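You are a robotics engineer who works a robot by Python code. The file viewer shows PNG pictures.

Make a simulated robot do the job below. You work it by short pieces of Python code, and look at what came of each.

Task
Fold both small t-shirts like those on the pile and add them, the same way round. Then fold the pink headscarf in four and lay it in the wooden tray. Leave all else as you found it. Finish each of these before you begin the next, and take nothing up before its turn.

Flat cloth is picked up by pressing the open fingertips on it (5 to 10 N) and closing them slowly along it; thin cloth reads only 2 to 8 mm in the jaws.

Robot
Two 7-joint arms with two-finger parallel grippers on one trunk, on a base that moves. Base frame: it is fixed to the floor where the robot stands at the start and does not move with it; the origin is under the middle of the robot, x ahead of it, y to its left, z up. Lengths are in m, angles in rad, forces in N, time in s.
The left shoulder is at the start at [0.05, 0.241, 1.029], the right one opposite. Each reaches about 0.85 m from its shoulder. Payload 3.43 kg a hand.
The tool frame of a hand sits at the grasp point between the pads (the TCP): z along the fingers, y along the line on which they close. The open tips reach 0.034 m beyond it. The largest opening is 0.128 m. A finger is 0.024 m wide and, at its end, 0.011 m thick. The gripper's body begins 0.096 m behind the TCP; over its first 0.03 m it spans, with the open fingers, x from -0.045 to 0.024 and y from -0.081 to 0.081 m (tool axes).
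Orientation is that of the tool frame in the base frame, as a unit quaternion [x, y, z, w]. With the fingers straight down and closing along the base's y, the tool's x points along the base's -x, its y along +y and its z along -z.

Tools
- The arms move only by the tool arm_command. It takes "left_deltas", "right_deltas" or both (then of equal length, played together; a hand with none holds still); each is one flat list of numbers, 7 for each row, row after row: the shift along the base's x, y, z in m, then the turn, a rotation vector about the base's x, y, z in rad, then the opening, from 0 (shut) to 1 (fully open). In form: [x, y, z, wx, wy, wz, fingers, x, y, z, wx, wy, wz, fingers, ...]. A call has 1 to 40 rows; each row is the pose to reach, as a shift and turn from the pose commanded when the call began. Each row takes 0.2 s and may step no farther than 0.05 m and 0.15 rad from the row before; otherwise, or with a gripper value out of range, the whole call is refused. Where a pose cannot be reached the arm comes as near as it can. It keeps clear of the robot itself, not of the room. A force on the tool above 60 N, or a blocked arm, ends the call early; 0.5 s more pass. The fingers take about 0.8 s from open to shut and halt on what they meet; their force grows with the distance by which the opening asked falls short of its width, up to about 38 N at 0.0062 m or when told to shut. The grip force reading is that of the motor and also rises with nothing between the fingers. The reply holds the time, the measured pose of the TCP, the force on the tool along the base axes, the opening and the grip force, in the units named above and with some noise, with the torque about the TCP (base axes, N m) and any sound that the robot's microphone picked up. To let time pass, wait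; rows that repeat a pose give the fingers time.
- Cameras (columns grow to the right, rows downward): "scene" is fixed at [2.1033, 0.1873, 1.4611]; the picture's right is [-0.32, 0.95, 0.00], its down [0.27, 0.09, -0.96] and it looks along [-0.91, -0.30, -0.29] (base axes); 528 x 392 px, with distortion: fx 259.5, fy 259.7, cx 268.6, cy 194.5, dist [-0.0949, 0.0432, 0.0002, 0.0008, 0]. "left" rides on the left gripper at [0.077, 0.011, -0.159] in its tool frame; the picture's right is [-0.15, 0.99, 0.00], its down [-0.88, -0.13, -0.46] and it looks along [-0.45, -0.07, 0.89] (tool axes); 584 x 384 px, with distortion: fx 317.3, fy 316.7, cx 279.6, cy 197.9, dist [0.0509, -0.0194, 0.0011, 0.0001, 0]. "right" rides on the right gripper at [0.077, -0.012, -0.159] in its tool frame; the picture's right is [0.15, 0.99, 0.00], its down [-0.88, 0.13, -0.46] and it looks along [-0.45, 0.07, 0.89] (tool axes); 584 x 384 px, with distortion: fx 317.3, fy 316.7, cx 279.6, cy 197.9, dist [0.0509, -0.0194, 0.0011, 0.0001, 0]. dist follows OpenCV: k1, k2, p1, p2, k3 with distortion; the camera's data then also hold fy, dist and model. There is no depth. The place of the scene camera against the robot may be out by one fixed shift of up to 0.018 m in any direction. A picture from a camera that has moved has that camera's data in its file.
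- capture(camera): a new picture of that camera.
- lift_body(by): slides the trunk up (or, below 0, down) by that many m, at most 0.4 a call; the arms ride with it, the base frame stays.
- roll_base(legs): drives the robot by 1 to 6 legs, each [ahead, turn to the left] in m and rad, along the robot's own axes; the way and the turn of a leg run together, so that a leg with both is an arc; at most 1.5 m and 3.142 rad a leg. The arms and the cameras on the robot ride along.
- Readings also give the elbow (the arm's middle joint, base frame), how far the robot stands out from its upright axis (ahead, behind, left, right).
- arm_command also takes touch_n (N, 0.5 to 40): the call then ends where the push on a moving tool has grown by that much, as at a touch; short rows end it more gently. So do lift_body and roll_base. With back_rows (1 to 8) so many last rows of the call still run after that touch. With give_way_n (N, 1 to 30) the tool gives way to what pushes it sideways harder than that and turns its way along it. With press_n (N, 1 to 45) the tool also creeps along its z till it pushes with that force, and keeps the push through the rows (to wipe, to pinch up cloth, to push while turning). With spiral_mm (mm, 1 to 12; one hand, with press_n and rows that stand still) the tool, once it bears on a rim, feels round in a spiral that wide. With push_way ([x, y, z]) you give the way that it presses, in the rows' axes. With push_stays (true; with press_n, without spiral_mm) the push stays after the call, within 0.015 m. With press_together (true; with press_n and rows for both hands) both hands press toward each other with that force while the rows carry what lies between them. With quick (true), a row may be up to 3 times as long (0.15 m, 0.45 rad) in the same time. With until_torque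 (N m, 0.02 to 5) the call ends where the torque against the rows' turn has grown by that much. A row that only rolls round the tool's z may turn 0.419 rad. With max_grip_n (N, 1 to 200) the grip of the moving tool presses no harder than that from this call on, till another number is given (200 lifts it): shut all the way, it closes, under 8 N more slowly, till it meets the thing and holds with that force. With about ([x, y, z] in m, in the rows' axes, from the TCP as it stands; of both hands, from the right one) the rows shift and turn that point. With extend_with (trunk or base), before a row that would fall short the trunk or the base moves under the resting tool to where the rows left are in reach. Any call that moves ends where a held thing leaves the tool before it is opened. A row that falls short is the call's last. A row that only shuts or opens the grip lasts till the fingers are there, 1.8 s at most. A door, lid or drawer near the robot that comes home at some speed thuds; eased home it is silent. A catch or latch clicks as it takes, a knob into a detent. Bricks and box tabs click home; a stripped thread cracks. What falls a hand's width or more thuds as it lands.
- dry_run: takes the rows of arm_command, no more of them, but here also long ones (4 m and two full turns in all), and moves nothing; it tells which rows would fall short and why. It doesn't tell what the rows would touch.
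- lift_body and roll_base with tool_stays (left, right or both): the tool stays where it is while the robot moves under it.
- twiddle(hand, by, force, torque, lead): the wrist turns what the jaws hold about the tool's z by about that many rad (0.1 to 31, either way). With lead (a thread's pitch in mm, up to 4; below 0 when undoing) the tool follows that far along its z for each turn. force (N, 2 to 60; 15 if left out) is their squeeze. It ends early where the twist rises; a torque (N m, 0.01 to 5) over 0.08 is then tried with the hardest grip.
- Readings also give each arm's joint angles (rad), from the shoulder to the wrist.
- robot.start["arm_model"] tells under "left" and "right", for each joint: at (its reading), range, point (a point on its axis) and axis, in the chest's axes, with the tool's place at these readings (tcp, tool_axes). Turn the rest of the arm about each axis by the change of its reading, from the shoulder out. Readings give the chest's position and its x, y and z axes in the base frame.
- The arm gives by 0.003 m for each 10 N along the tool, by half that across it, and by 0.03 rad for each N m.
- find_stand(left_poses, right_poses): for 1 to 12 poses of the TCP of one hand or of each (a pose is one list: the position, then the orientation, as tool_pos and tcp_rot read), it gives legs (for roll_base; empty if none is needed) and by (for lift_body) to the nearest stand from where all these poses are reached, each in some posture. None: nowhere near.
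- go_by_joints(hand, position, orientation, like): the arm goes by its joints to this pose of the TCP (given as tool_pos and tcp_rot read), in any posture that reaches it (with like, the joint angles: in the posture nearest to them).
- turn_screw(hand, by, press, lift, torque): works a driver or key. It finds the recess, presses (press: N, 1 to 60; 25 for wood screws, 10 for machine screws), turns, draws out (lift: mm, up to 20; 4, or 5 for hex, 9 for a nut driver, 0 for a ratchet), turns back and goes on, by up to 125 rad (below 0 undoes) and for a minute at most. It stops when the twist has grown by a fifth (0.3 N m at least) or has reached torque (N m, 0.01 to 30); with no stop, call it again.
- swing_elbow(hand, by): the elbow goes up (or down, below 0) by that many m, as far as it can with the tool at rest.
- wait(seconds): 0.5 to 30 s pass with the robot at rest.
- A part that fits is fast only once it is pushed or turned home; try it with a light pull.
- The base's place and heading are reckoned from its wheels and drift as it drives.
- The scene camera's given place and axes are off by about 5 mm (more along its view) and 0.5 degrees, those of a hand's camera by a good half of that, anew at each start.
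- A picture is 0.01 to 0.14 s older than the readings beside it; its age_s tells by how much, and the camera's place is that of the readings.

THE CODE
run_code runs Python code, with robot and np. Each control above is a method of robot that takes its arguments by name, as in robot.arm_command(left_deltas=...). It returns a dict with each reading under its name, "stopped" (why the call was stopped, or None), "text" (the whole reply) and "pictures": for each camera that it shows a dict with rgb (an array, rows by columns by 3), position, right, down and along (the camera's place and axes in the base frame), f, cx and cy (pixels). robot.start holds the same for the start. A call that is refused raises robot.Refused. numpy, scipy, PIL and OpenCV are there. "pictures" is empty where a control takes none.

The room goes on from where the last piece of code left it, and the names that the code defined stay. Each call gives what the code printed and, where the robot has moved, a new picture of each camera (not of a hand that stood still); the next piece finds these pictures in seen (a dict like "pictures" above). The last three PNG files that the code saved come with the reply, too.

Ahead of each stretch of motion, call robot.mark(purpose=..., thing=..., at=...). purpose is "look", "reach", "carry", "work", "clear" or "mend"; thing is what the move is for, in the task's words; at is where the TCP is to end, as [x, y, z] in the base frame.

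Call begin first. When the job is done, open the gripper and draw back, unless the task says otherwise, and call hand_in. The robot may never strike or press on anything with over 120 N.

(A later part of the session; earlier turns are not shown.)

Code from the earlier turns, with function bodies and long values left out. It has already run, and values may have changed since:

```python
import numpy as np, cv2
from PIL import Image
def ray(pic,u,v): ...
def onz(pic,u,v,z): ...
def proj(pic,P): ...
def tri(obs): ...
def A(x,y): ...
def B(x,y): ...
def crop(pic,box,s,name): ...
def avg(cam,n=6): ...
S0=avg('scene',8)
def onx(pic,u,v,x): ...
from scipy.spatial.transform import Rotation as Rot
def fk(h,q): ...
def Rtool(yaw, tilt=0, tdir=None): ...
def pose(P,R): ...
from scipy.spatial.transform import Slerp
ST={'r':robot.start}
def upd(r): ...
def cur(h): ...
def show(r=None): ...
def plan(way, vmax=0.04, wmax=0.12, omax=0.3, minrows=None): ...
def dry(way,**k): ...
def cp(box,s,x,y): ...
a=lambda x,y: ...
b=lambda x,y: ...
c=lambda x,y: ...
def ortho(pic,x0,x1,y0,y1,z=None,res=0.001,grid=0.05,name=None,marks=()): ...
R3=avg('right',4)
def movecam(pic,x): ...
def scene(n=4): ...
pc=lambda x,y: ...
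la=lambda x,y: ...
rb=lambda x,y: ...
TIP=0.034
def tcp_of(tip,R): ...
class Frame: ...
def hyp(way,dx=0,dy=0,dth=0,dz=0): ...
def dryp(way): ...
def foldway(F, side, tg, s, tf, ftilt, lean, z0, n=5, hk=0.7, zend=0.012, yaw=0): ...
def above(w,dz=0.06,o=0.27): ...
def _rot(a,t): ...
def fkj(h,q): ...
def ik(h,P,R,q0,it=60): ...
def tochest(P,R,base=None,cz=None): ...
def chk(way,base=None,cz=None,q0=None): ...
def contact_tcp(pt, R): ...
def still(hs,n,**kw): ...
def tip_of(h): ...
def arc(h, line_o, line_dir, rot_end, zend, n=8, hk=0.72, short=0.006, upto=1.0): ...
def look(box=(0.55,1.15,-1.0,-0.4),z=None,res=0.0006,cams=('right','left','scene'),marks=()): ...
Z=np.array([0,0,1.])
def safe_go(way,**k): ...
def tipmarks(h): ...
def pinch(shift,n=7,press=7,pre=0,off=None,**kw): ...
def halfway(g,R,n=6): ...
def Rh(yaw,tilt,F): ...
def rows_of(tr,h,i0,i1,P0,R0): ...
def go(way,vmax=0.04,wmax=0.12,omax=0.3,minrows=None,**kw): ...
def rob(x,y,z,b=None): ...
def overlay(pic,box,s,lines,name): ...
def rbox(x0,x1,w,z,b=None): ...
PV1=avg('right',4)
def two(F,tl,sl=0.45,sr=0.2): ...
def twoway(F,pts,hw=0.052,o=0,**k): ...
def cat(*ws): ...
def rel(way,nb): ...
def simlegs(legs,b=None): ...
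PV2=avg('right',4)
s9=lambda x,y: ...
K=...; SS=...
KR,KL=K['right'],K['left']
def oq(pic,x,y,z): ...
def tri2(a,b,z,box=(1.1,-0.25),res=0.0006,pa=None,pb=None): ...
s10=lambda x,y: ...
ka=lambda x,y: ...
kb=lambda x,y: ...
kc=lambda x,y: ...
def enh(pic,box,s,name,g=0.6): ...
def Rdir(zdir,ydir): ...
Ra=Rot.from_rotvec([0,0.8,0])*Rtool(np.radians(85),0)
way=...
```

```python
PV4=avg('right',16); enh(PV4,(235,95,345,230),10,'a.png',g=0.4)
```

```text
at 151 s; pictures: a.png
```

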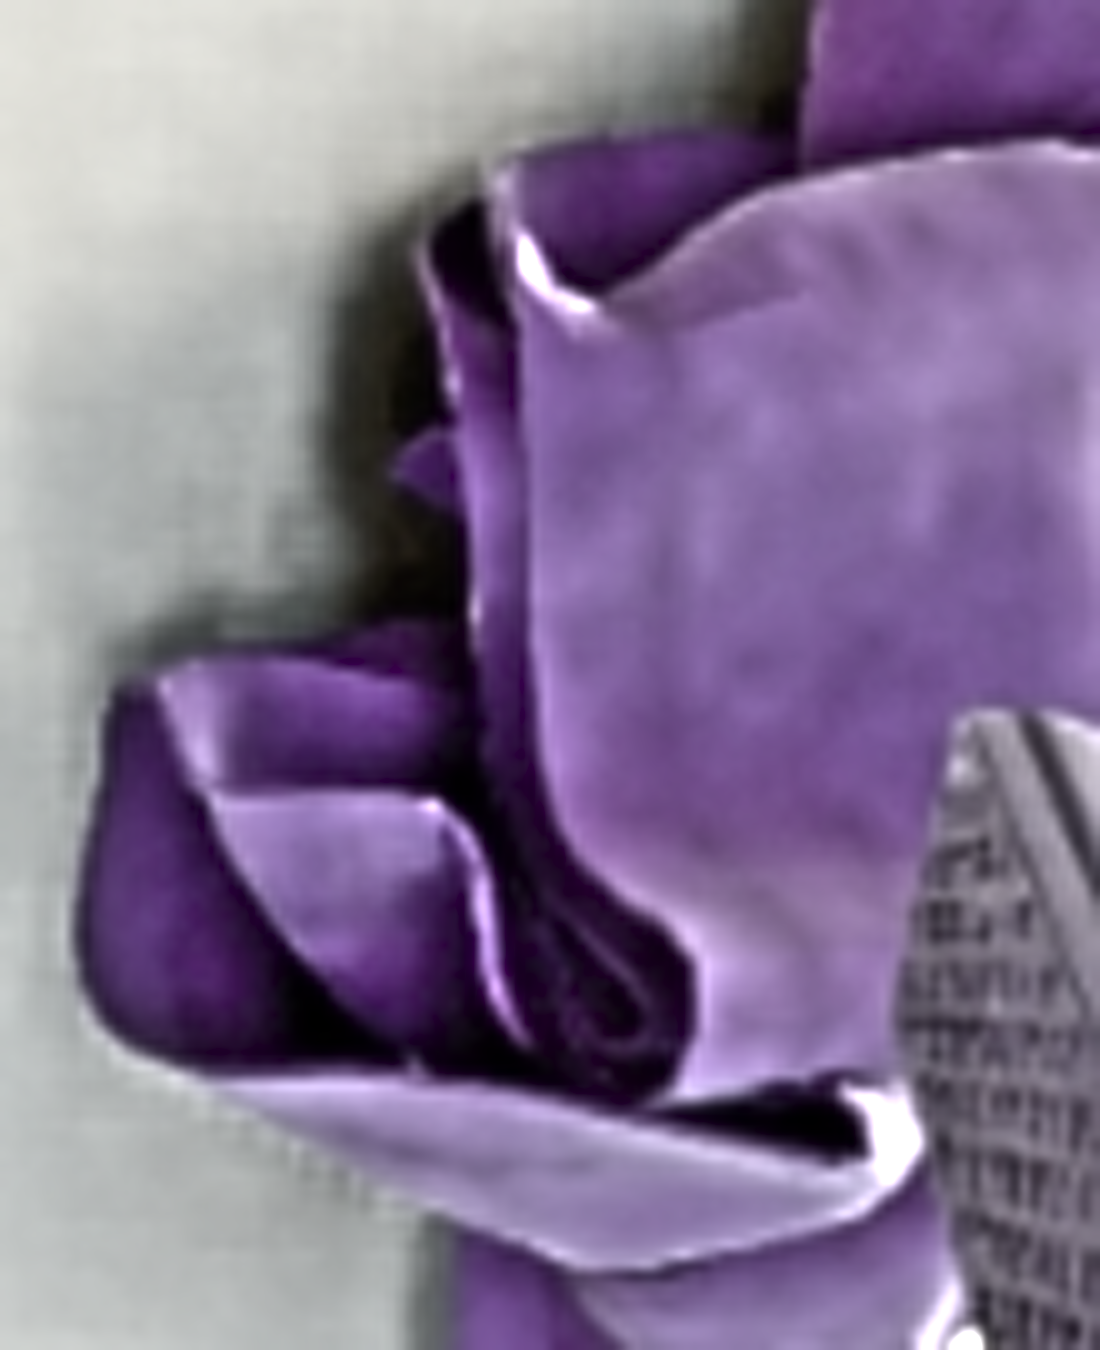

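```python
p4=lambda x,y:cp((235,95),10,x,y)
print('C1 top',tri([(PV4,*p4(495,175)),(KR,*ka(198,432))]))
print('C1 kink',tri([(PV4,*p4(525,290)),(KR,*ka(215,455))]))
print('A',tri([(PV4,*p4(860,1095)),(KR,*ka(610,460)),(PV2,*kc(605,1190))]))
print('low',tri([(PV4,*p4(440,400)),(KR,*ka(330,503))]))
print('under',[onz(PV4,*p4(392,472),z) for z in (0.772,0.785)])
az=np.radians(155); ln=0.95
Rc=Rdir([np.cos(az)*np.sin(ln),np.sin(az)*np.sin(ln),-np.cos(ln)],[0,0,-1]); print(Rc.as_matrix())
Pr,Rr=cur('right'); Rm=Rr*Rot.from_rotvec([0,0,1.57])
pre=np.array([1.358,-0.835,0.801])-0.05*Rc.apply([0,0,1])
way={'right':[(tcp_of([1.43,-0.85,0.85],Rm),Rm,0.4),(tcp_of(pre,Rc),Rc,0.36)]}
chk(way); dry(way)
```

```text
C1 top (array([ 1.3733, -0.8521,  0.7912]), [array([-1.3,  1.6]), array([-1.9, -1.3])])
C1 kink (array([ 1.377 , -0.8454,  0.7998]), [array([-0.5,  0.7]), array([-0.8, -0.5])])
A (array([ 1.3661, -0.7785,  0.8371]), [array([-0.9,  1.2]), array([-1.2, -1.1]), array([-0.1, -0. ])])
low (array([ 1.3803, -0.8331,  0.7924]), [array([-1.8,  2.3]), array([-2.5, -1.9])])
under [array([ 1.363 , -0.8203,  0.772 ]), array([ 1.3762, -0.826 ,  0.785 ])]
[[ 0.4226  0.5272 -0.7372]
 [ 0.9063 -0.2458  0.3438]
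 [ 0.     -0.8134 -0.5817]]
0  r e=0.000 mg=0.39(j4) q=[ 0.9  1.5 -1.4  2.1 -1.   0.9 -1.4]
1  r e=0.000 mg=0.20(j4) q=[ 0.6  1.6 -1.5  2.3 -0.6  0.2 -0.2]
29 rows: every row is in reach
at 151 s; pictures: scene
```

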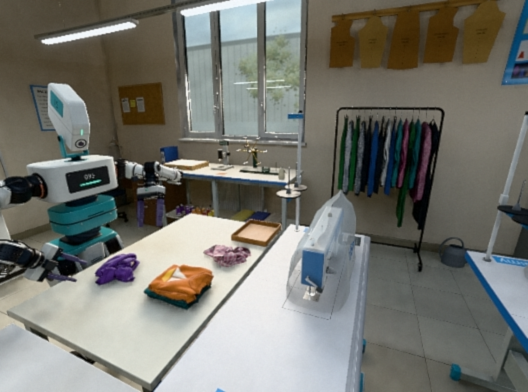

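```python
hd=np.array([np.cos(az),np.sin(az),0]); gc=np.array([1.351,-0.835,0.8015])
way={'right':[(tcp_of([1.43,-0.855,0.845],Rm),Rm,0.4),(tcp_of(gc-0.055*hd+0.004*Z,Rc),Rc,0.36),(tcp_of(gc,Rc),Rc,0.36)]}
if safe_go(way,vmax=[0.04,0.04,0.015],wmax=0.14):
    show(); K1=avg('right',6); enh(K1,(150,30,450,280),4.5,'a.png',g=0.5); crop(scene(),(70,235,160,305),12,'b.png')
```

```text
28 rows: every row is in reach
t 157.4 stopped None base [1.2056, -1.1333, 1.523] chest z 1.1802
  left [1.1934, -0.6536, 1.019] F [0.8, 1.5, -0.6] open 0.1026 grip 0.0 elb [0.835, -0.796, 1.126] q [1.34, 0.539, -1.121, 1.836, -1.745, 1.484, -0.314]
  right [1.3759, -0.8466, 0.8221] F [-2.1, 0.0, -3.2] open 0.0451 grip 0.1 elb [1.753, -1.059, 1.139] q [1.016, 1.414, -1.943, 2.258, -1.14, 0.068, 0.337]
at 157 s; pictures: scene, right, a.png, b.png
```

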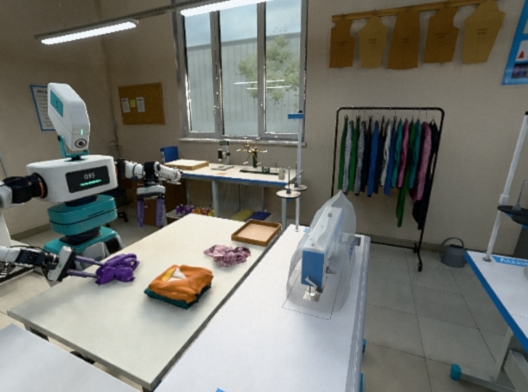

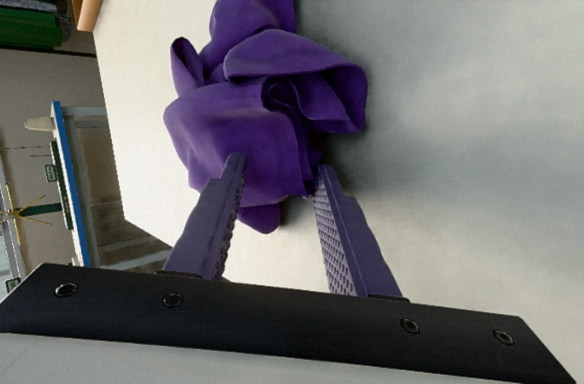

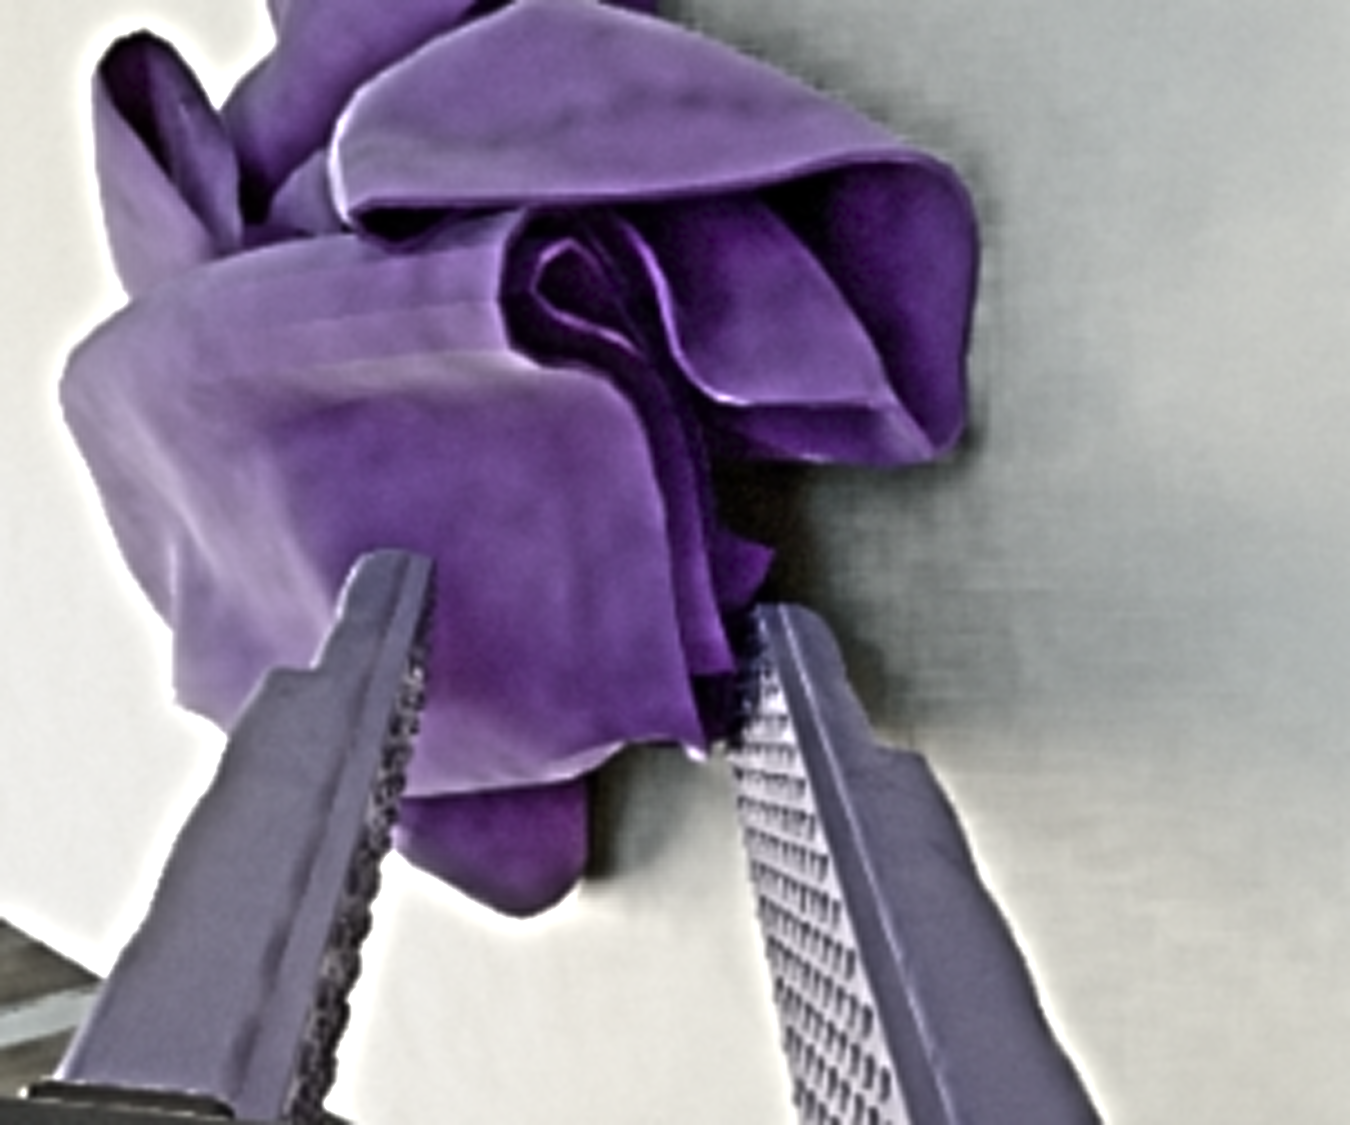

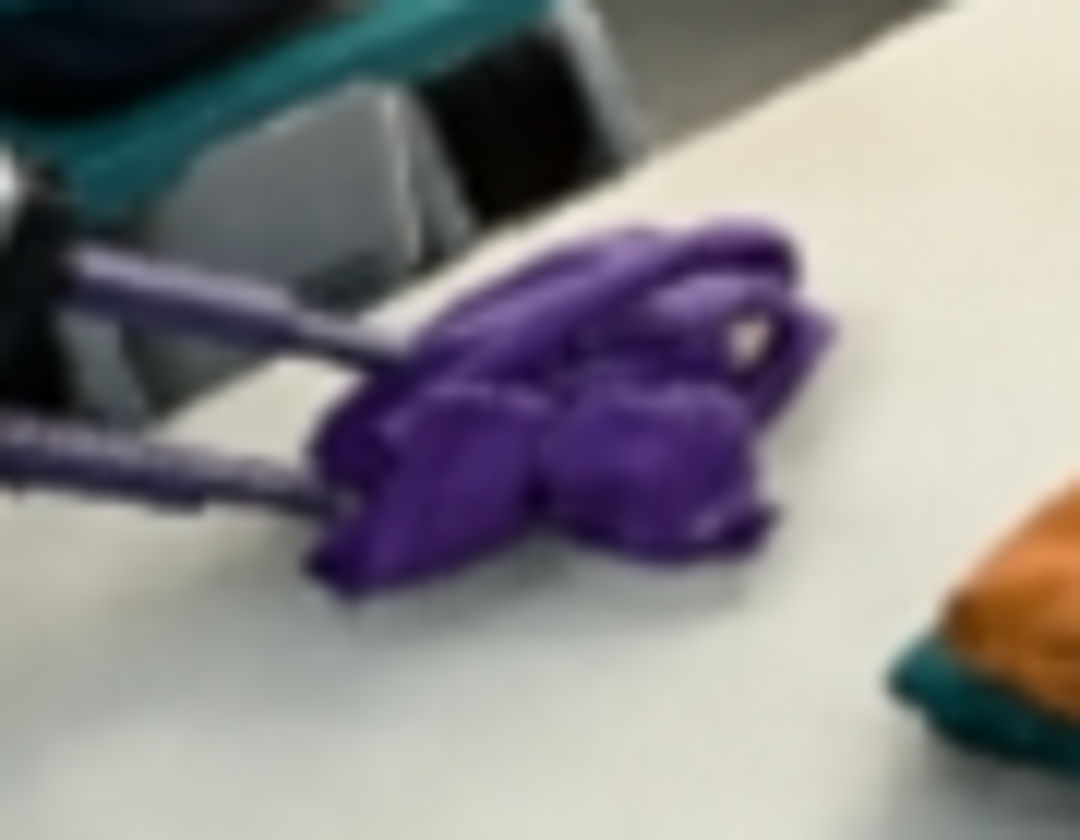

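```python
Pr,Rr=cur('right')
go({'right':[(Pr,Rr,0.0),(Pr,Rr,0.0)]},minrows=[5,2]); show()
robot.mark(purpose='work',thing='purple t-shirt, spread it',at=list(map(float,Pr+[0.02,-0.075,0.02])))
way={'right':[(Pr+[0.005,-0.02,0.02],Rr,0),(Pr+[0.02,-0.075,0.025],Rot.from_rotvec([0,0,0.25])*Rr,0)]}
if safe_go(way,vmax=0.025):
    show(); K1=avg('right',6); K2=avg('left',6); SS=scene(); enh(K1,(150,0,450,260),4.5,'a.png',g=0.5); crop(SS,(60,235,160,305),12,'b.png'); enh(K2,(310,0,584,185),5,'c.png',g=0.8)
```

```text
t 160.8 stopped None base [1.2056, -1.1333, 1.523] chest z 1.1802
  left [1.1932, -0.6533, 1.0191] F [0.6, 1.3, -0.6] open 0.1026 grip 0.1 elb [0.835, -0.796, 1.126] q [1.34, 0.539, -1.121, 1.836, -1.745, 1.484, -0.314]
  right [1.376, -0.8466, 0.8219] F [-2.4, 0.0, -3.4] open 0.0046 grip 38.2 elb [1.753, -1.059, 1.139] q [1.012, 1.414, -1.941, 2.258, -1.138, 0.068, 0.335]
4 rows: every row is in reach
t 162.1 stopped None base [1.2056, -1.1333, 1.523] chest z 1.1802
  left [1.1931, -0.6533, 1.0191] F [0.0, 1.8, -1.0] open 0.1026 grip 0.1 elb [0.835, -0.796, 1.126] q [1.34, 0.539, -1.121, 1.836, -1.745, 1.484, -0.314]
  right [1.396, -0.9225, 0.8476] F [-1.5, 1.0, -2.9] open 0.0046 grip 37.7 elb [1.757, -1.116, 1.175] q [0.979, 1.632, -1.904, 2.335, -0.803, 0.387, -0.206]
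at 162 s; pictures: scene, right, a.png, b.png, c.png
```

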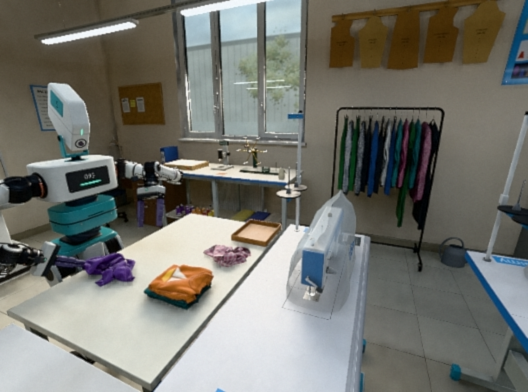

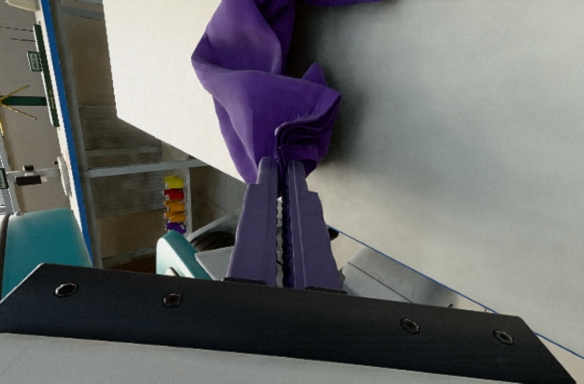

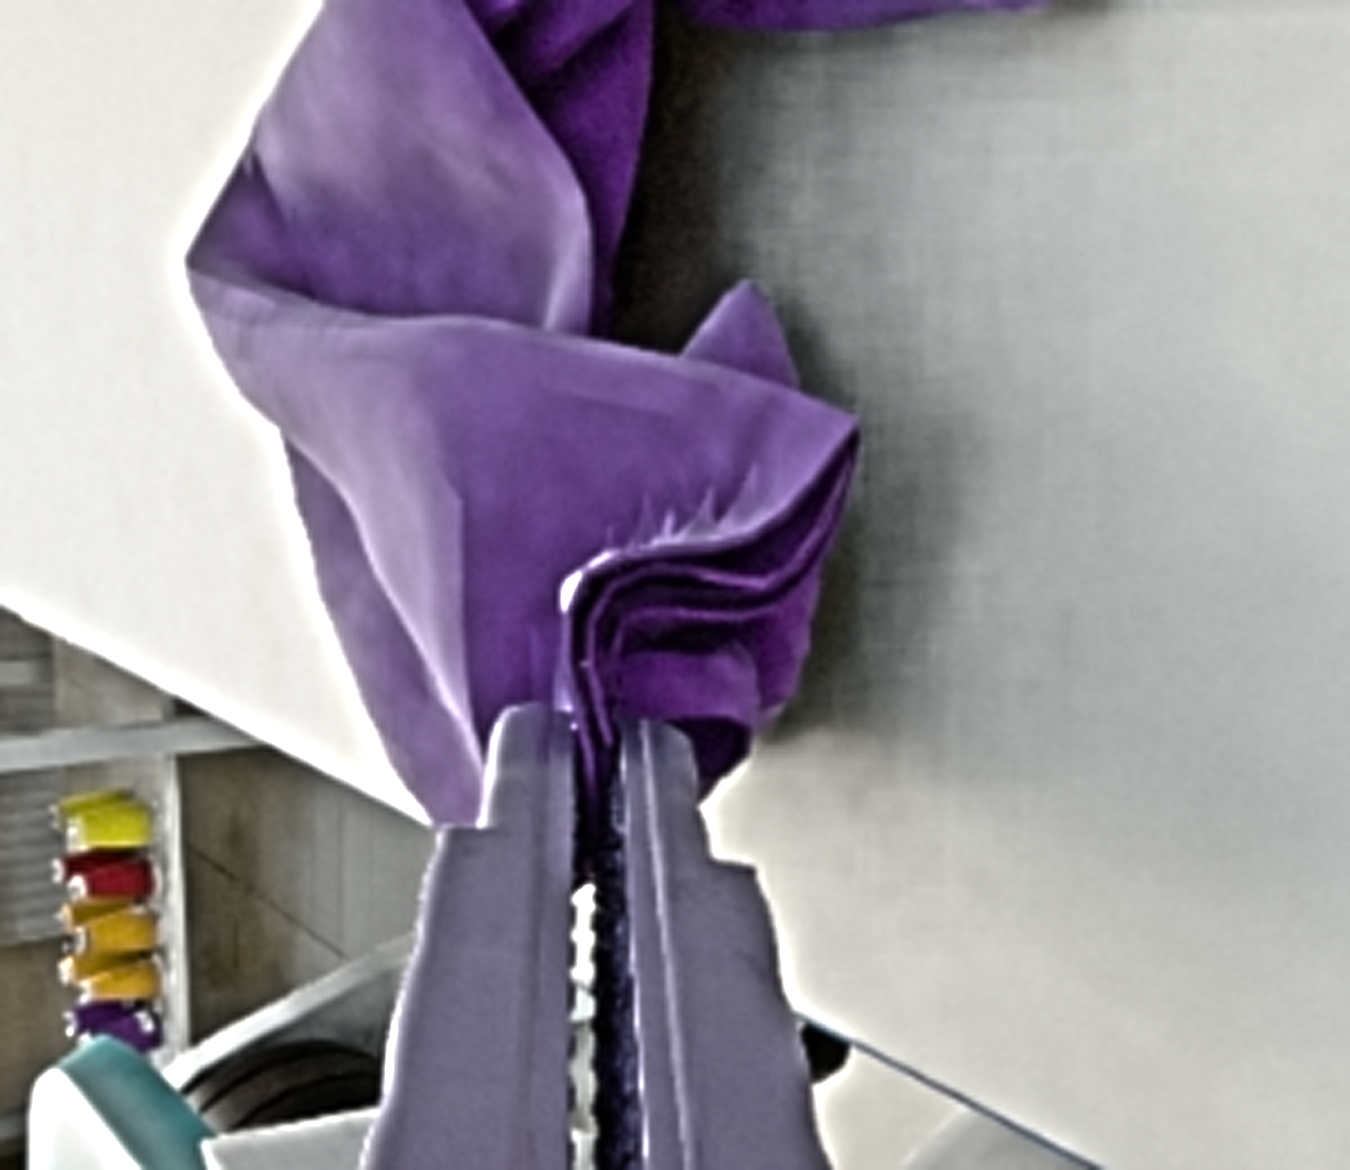

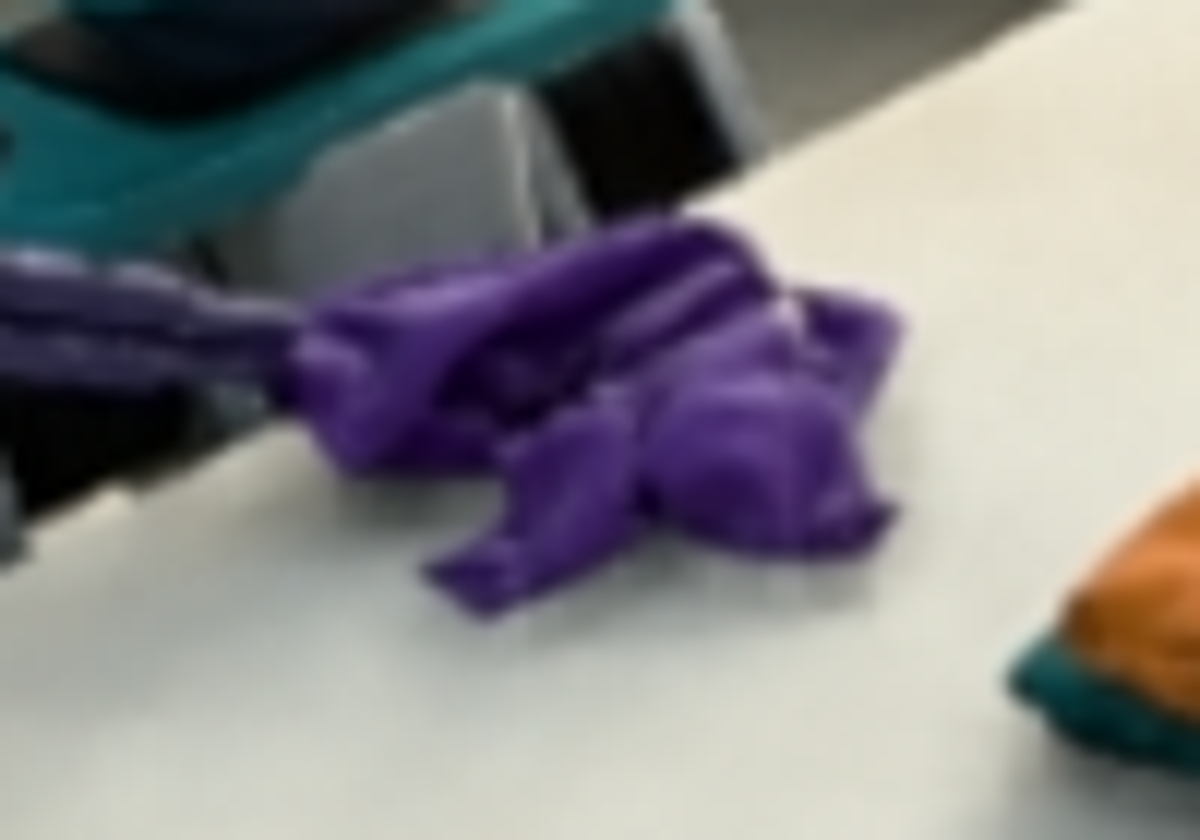

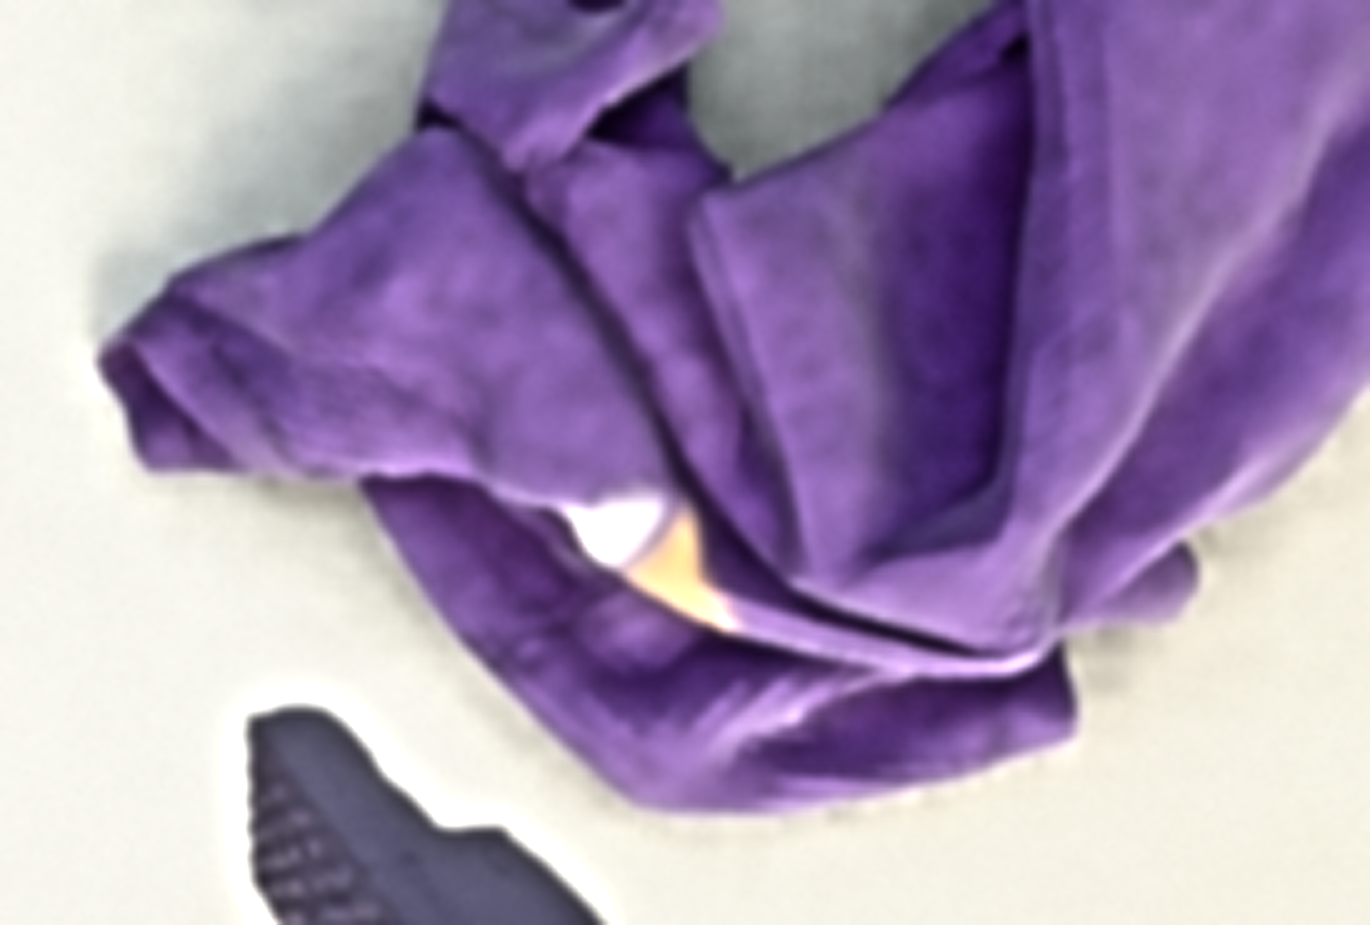

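```python
Rr1=Rtool(0,-0.7); Rl1=Rtool(np.pi,-1.5)
Pr,Rr=cur('right'); Pl,Rl=cur('left')
sl=lambda a,b,f:Slerp([0,1],Rot.concatenate([a,b]))(f)
way={'right':[(tcp_of([1.35,-0.85,0.98],sl(Rr,Rr1,0.4)),sl(Rr,Rr1,0.4),0),(tcp_of([1.31,-0.74,1.27],Rr1),Rr1,0)],
     'left':[([1.06,-0.70,1.07],sl(Rl,Rl1,0.5),0.7),([1.0,-0.74,1.14],Rl1,0.6)]}
chk(way)
if safe_go(way):
    upd(robot.wait(seconds=0.5)); show(); SS=scene(); K2=avg('left',6); K1=avg('right',6); enh(SS,(70,140,190,300),7,'a.png',g=0.6); enh(K2,(130,0,450,290),4,'b.png',g=0.8)
```

```text
0  r e=0.000 mg=0.12(j4) q=[ 1.3  1.6 -1.4  2.4 -1.   0.9 -0. ] l e=0.000 mg=0.53(j4) q=[ 0.9  1.2 -0.7  2.  -1.1  1.2 -0.9] d=0.357
1  r e=0.000 mg=0.34(j6) q=[ 1.9  0.7 -1.1  1.6 -0.8  1.7 -0.5] l e=0.000 mg=0.62(j4) q=[ 0.4  1.5 -0.4  1.9 -0.2  1.2 -1.5] d=0.367
15 rows: every row is in reach
t 166.2 stopped None base [1.2056, -1.1333, 1.523] chest z 1.1792
  left [1.0006, -0.7399, 1.14] F [0.5, 1.2, 0.0] open 0.0784 grip 0.0 elb [0.661, -1.021, 1.145] q [0.457, 1.449, -0.449, 1.89, -0.199, 1.159, -1.494]
  right [1.332, -0.7394, 1.2955] F [0.1, -1.3, -2.6] open 0.0038 grip 35.3 elb [1.654, -0.888, 1.28] q [1.967, 0.744, -1.129, 1.536, -0.834, 1.667, -0.473]
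at 167 s; pictures: scene, right, left, a.png, b.png
```

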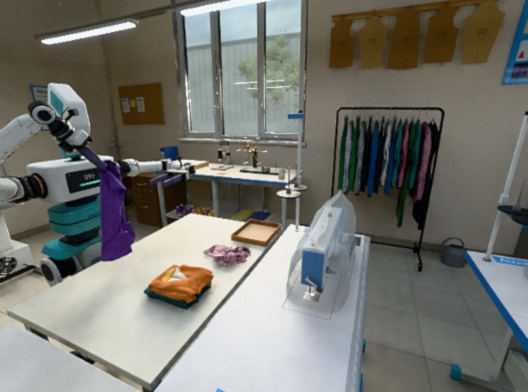

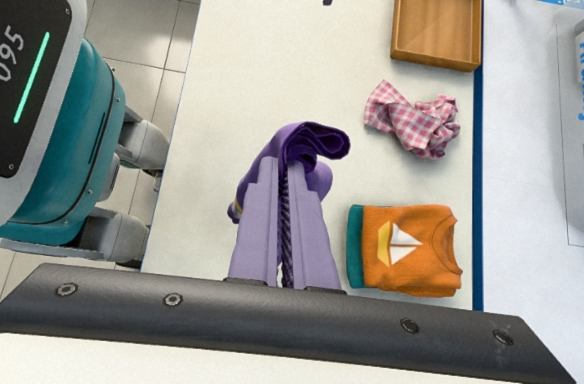

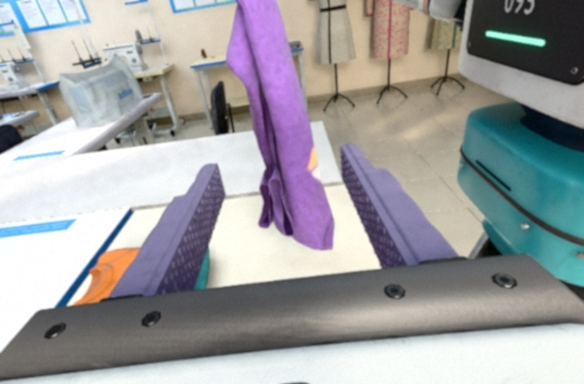

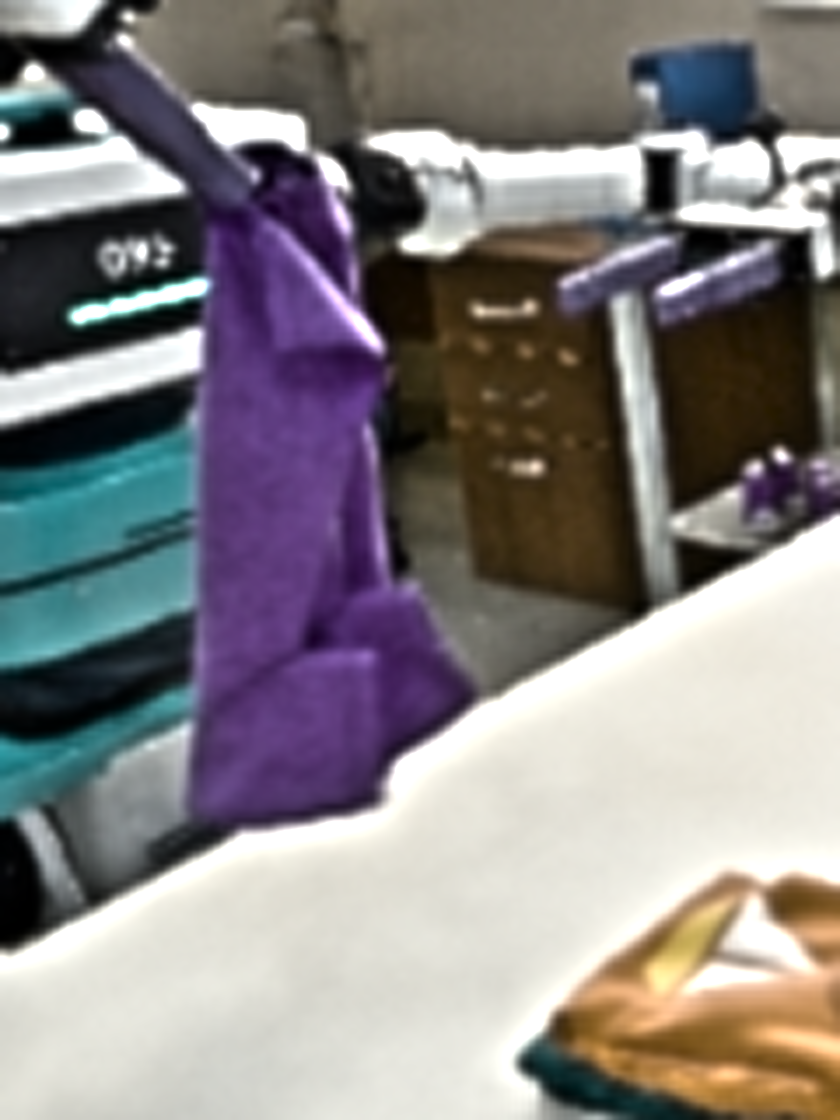

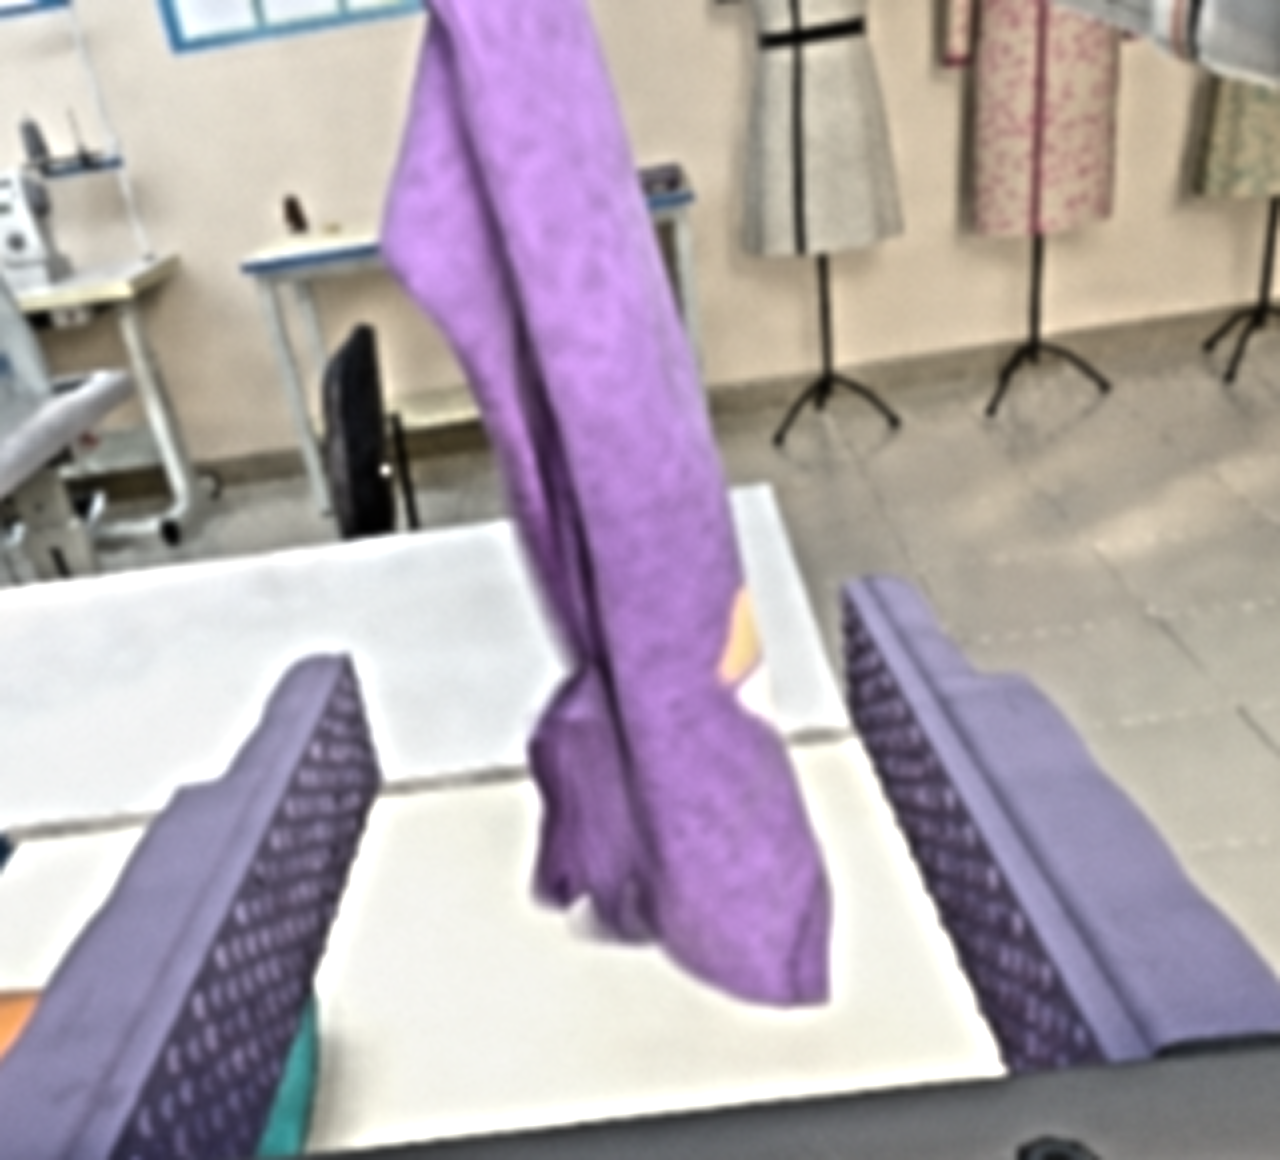

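```python
K1=avg('right',12); SS=scene(16); K2=avg('left',10)
enh(K1,(220,105,370,240),9,'a.png',g=0.5); crop(SS,(85,148,145,228),15,'b.png'); crop(K2,(200,0,330,110),9,'c.png')
```

```text
at 169 s; pictures: a.png, b.png, c.png
```

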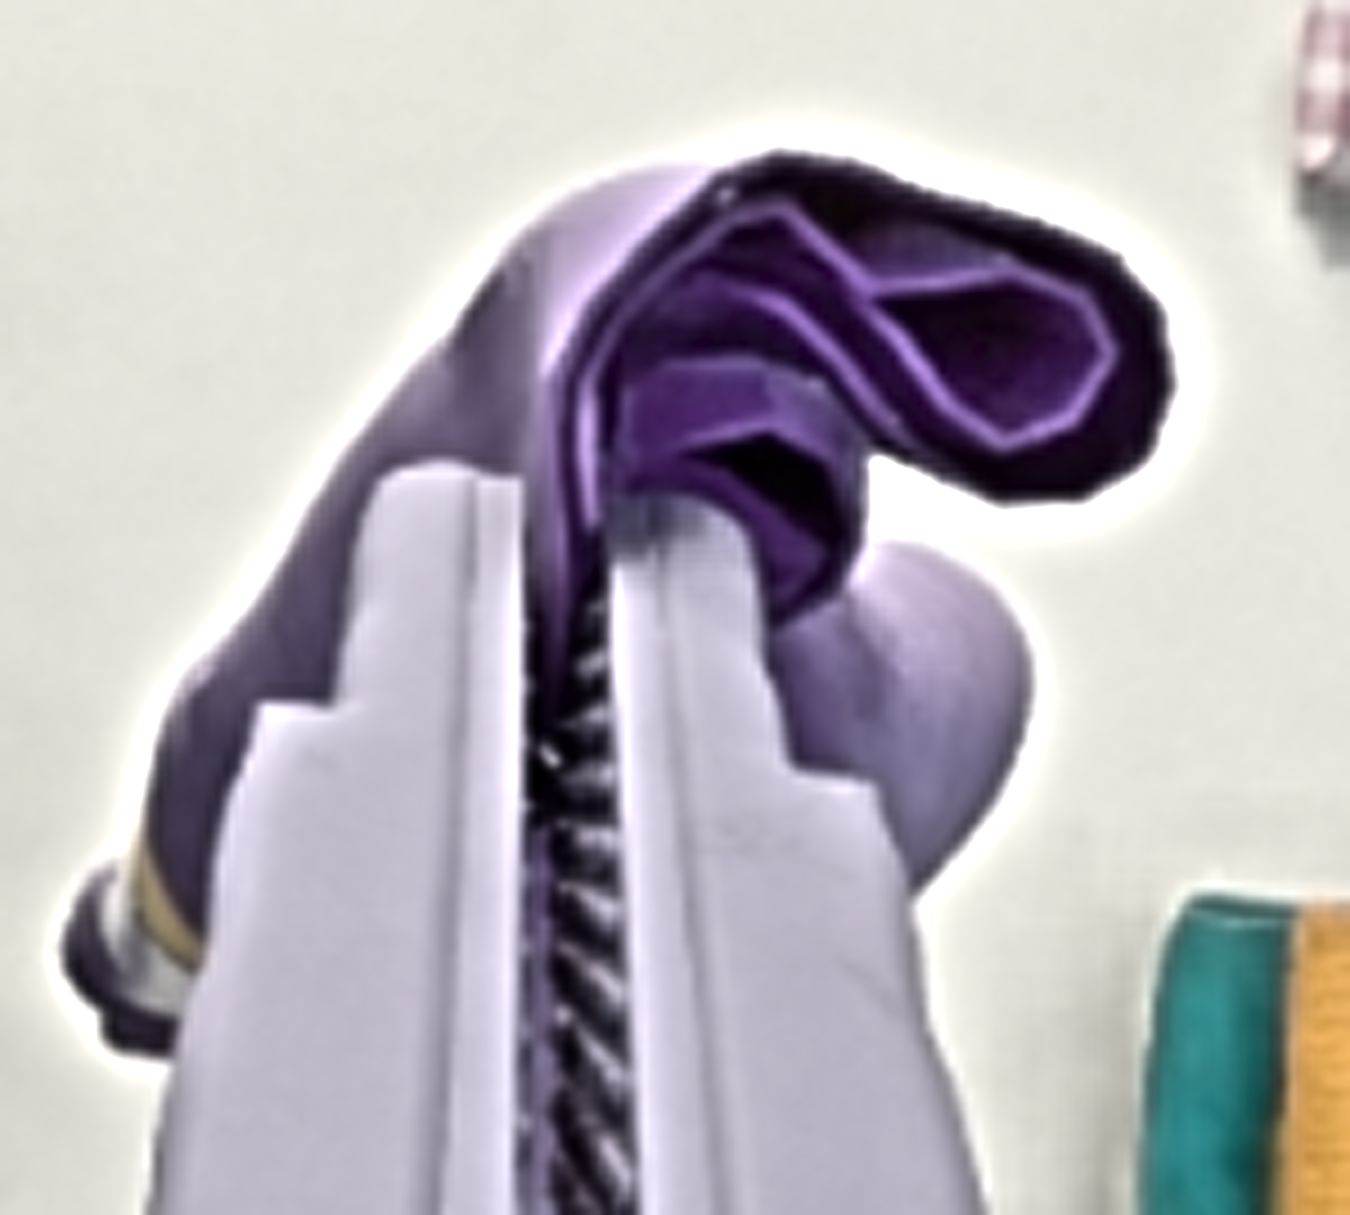

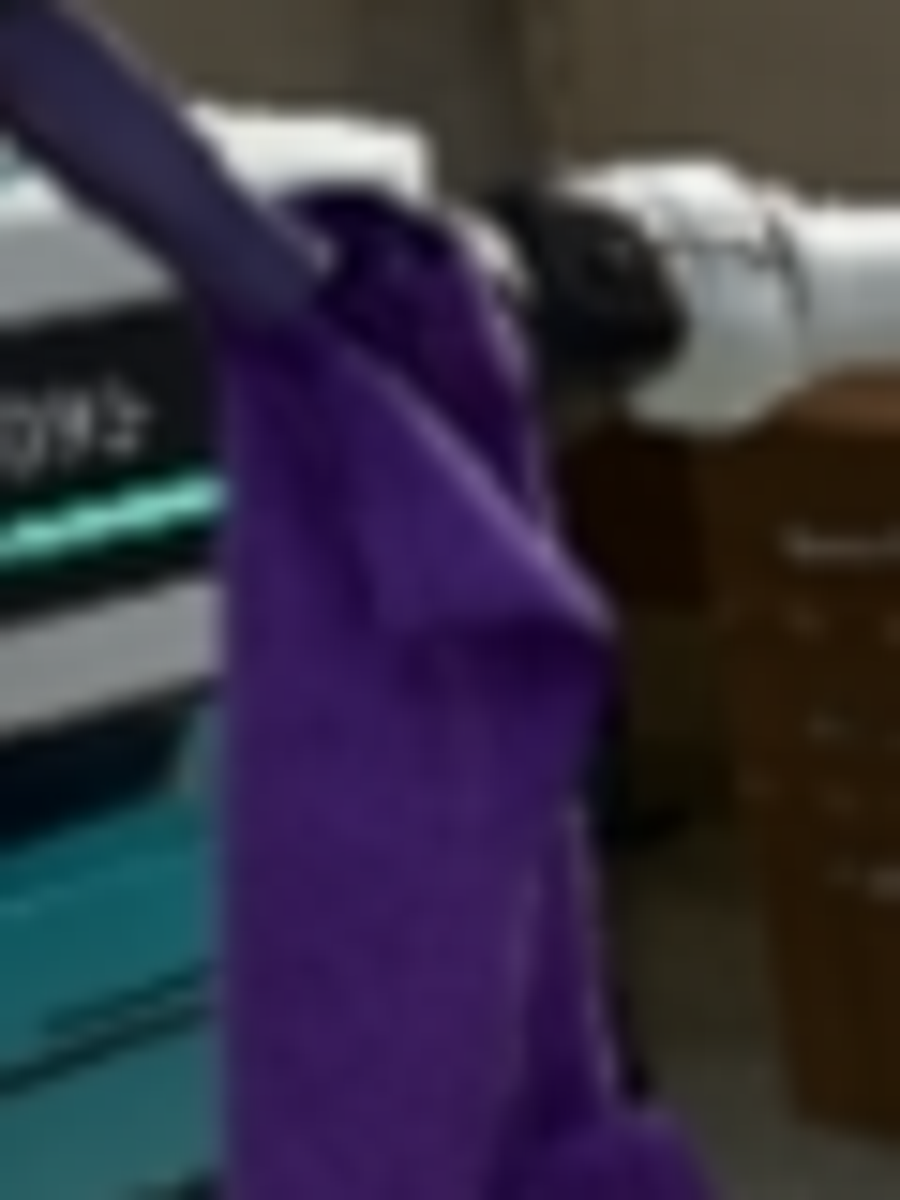

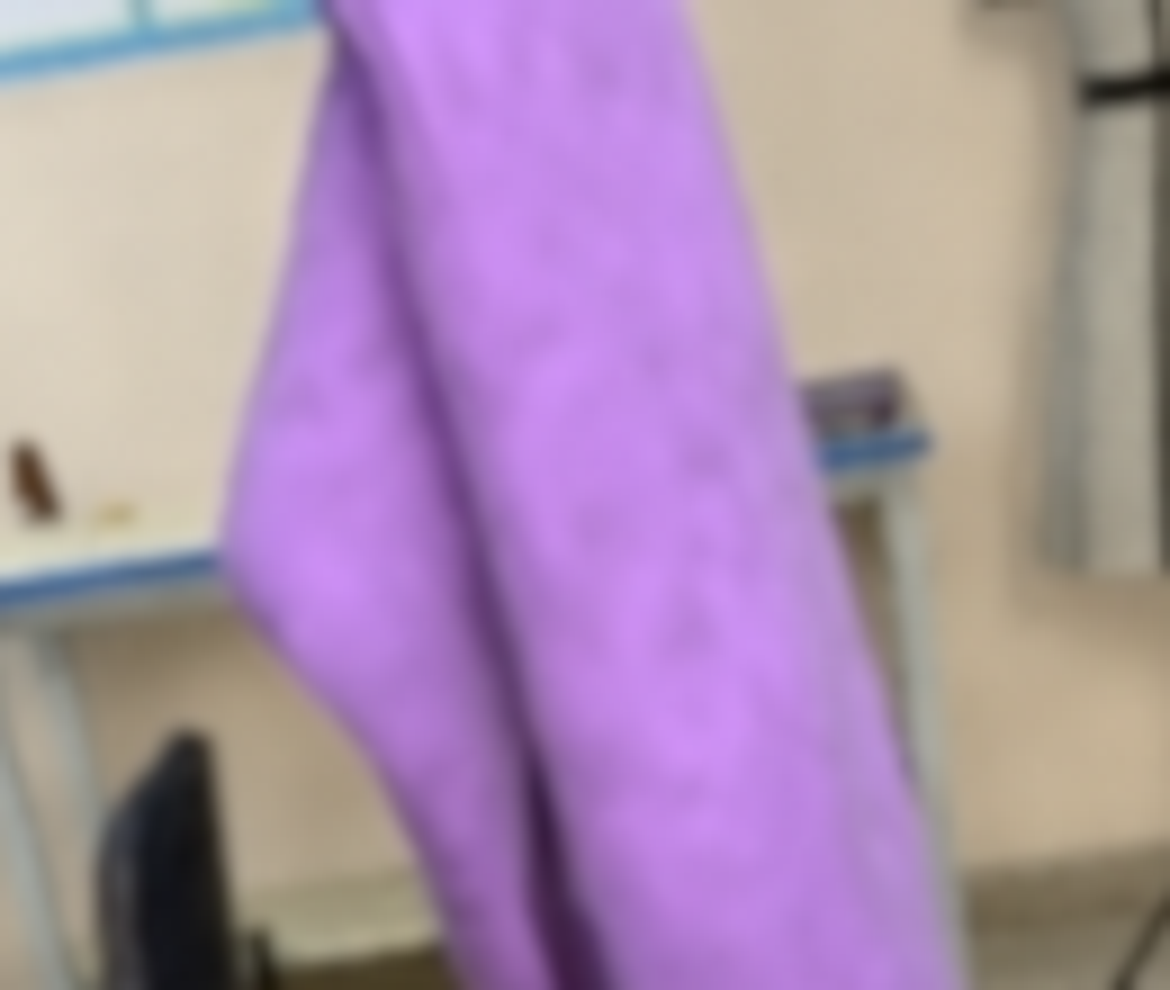

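```python
sb=lambda x,y:cp((85,148),15,x,y)
print('right tip proj',(proj(SS,tip_of('right'))[0]+.5-[85,148])*15)
Pl,Rl=cur('left'); o=ST['r']['left_opening']/2+0.005
print('left tips proj',(proj(SS,[Pl+Rl.apply([0,o,TIP]),Pl+Rl.apply([0,-o,TIP])])+.5-[70,140])*7)
print('apex',tri([(K2,*cp((200,0),9,222,555)),(K1,*cp((220,105),9,1033,680))]),tri([(K2,*cp((200,0),9,222,555)),(K1,*cp((220,105),9,1033,680)),(SS,*sb(612,635))]))
for xx in (1.31,1.33,1.35): 
    P=onx(SS,*sb(385,635),xx); print(P,(proj(K1,P)[0]+.5-[220,105])*9)
```

```text
right tip proj [275.6123 247.5141]
left tips proj [[558.5403 284.2745]
 [655.1474 293.3624]]
apex (array([ 1.2847, -0.6796,  1.1783]), [array([0.8, 0.1]), array([ 1. , -0.1])]) (array([ 1.2823, -0.6768,  1.1702]), [array([0. , 7.7]), array([1.8, 0.1]), array([-1.3, -1.9])])
[ 1.31   -0.7237  1.1652] [596.4294 880.5095]
[ 1.33   -0.6977  1.1729] [ 828.6746 1082.6689]
[ 1.35   -0.6717  1.1805] [1078.3911 1300.0999]
at 169 s; pictures: none, as the robot has not moved
```

```python
print(onz(R3,326,207,0.772),onz(K1,384,80,0.772))   # scarf corner, old and present frame
print(onz(R3,352,215,0.805),onz(R3,330,283,0.805),onz(K1,390,50,0.805),onz(K1,481,63,0.805))
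crop(K1,(350,0,500,170),7,'a.png'); crop(R3,(290,180,430,300),7,'b.png')
```

```text
[ 0.885  -0.4643  0.772 ] [ 0.882  -0.4771  0.772 ]
[ 0.8365 -0.4773  0.805 ] [ 0.8345 -0.2496  0.805 ] [ 0.822  -0.4792  0.805 ] [ 0.82   -0.2493  0.805 ]
at 169 s; pictures: a.png, b.png
```

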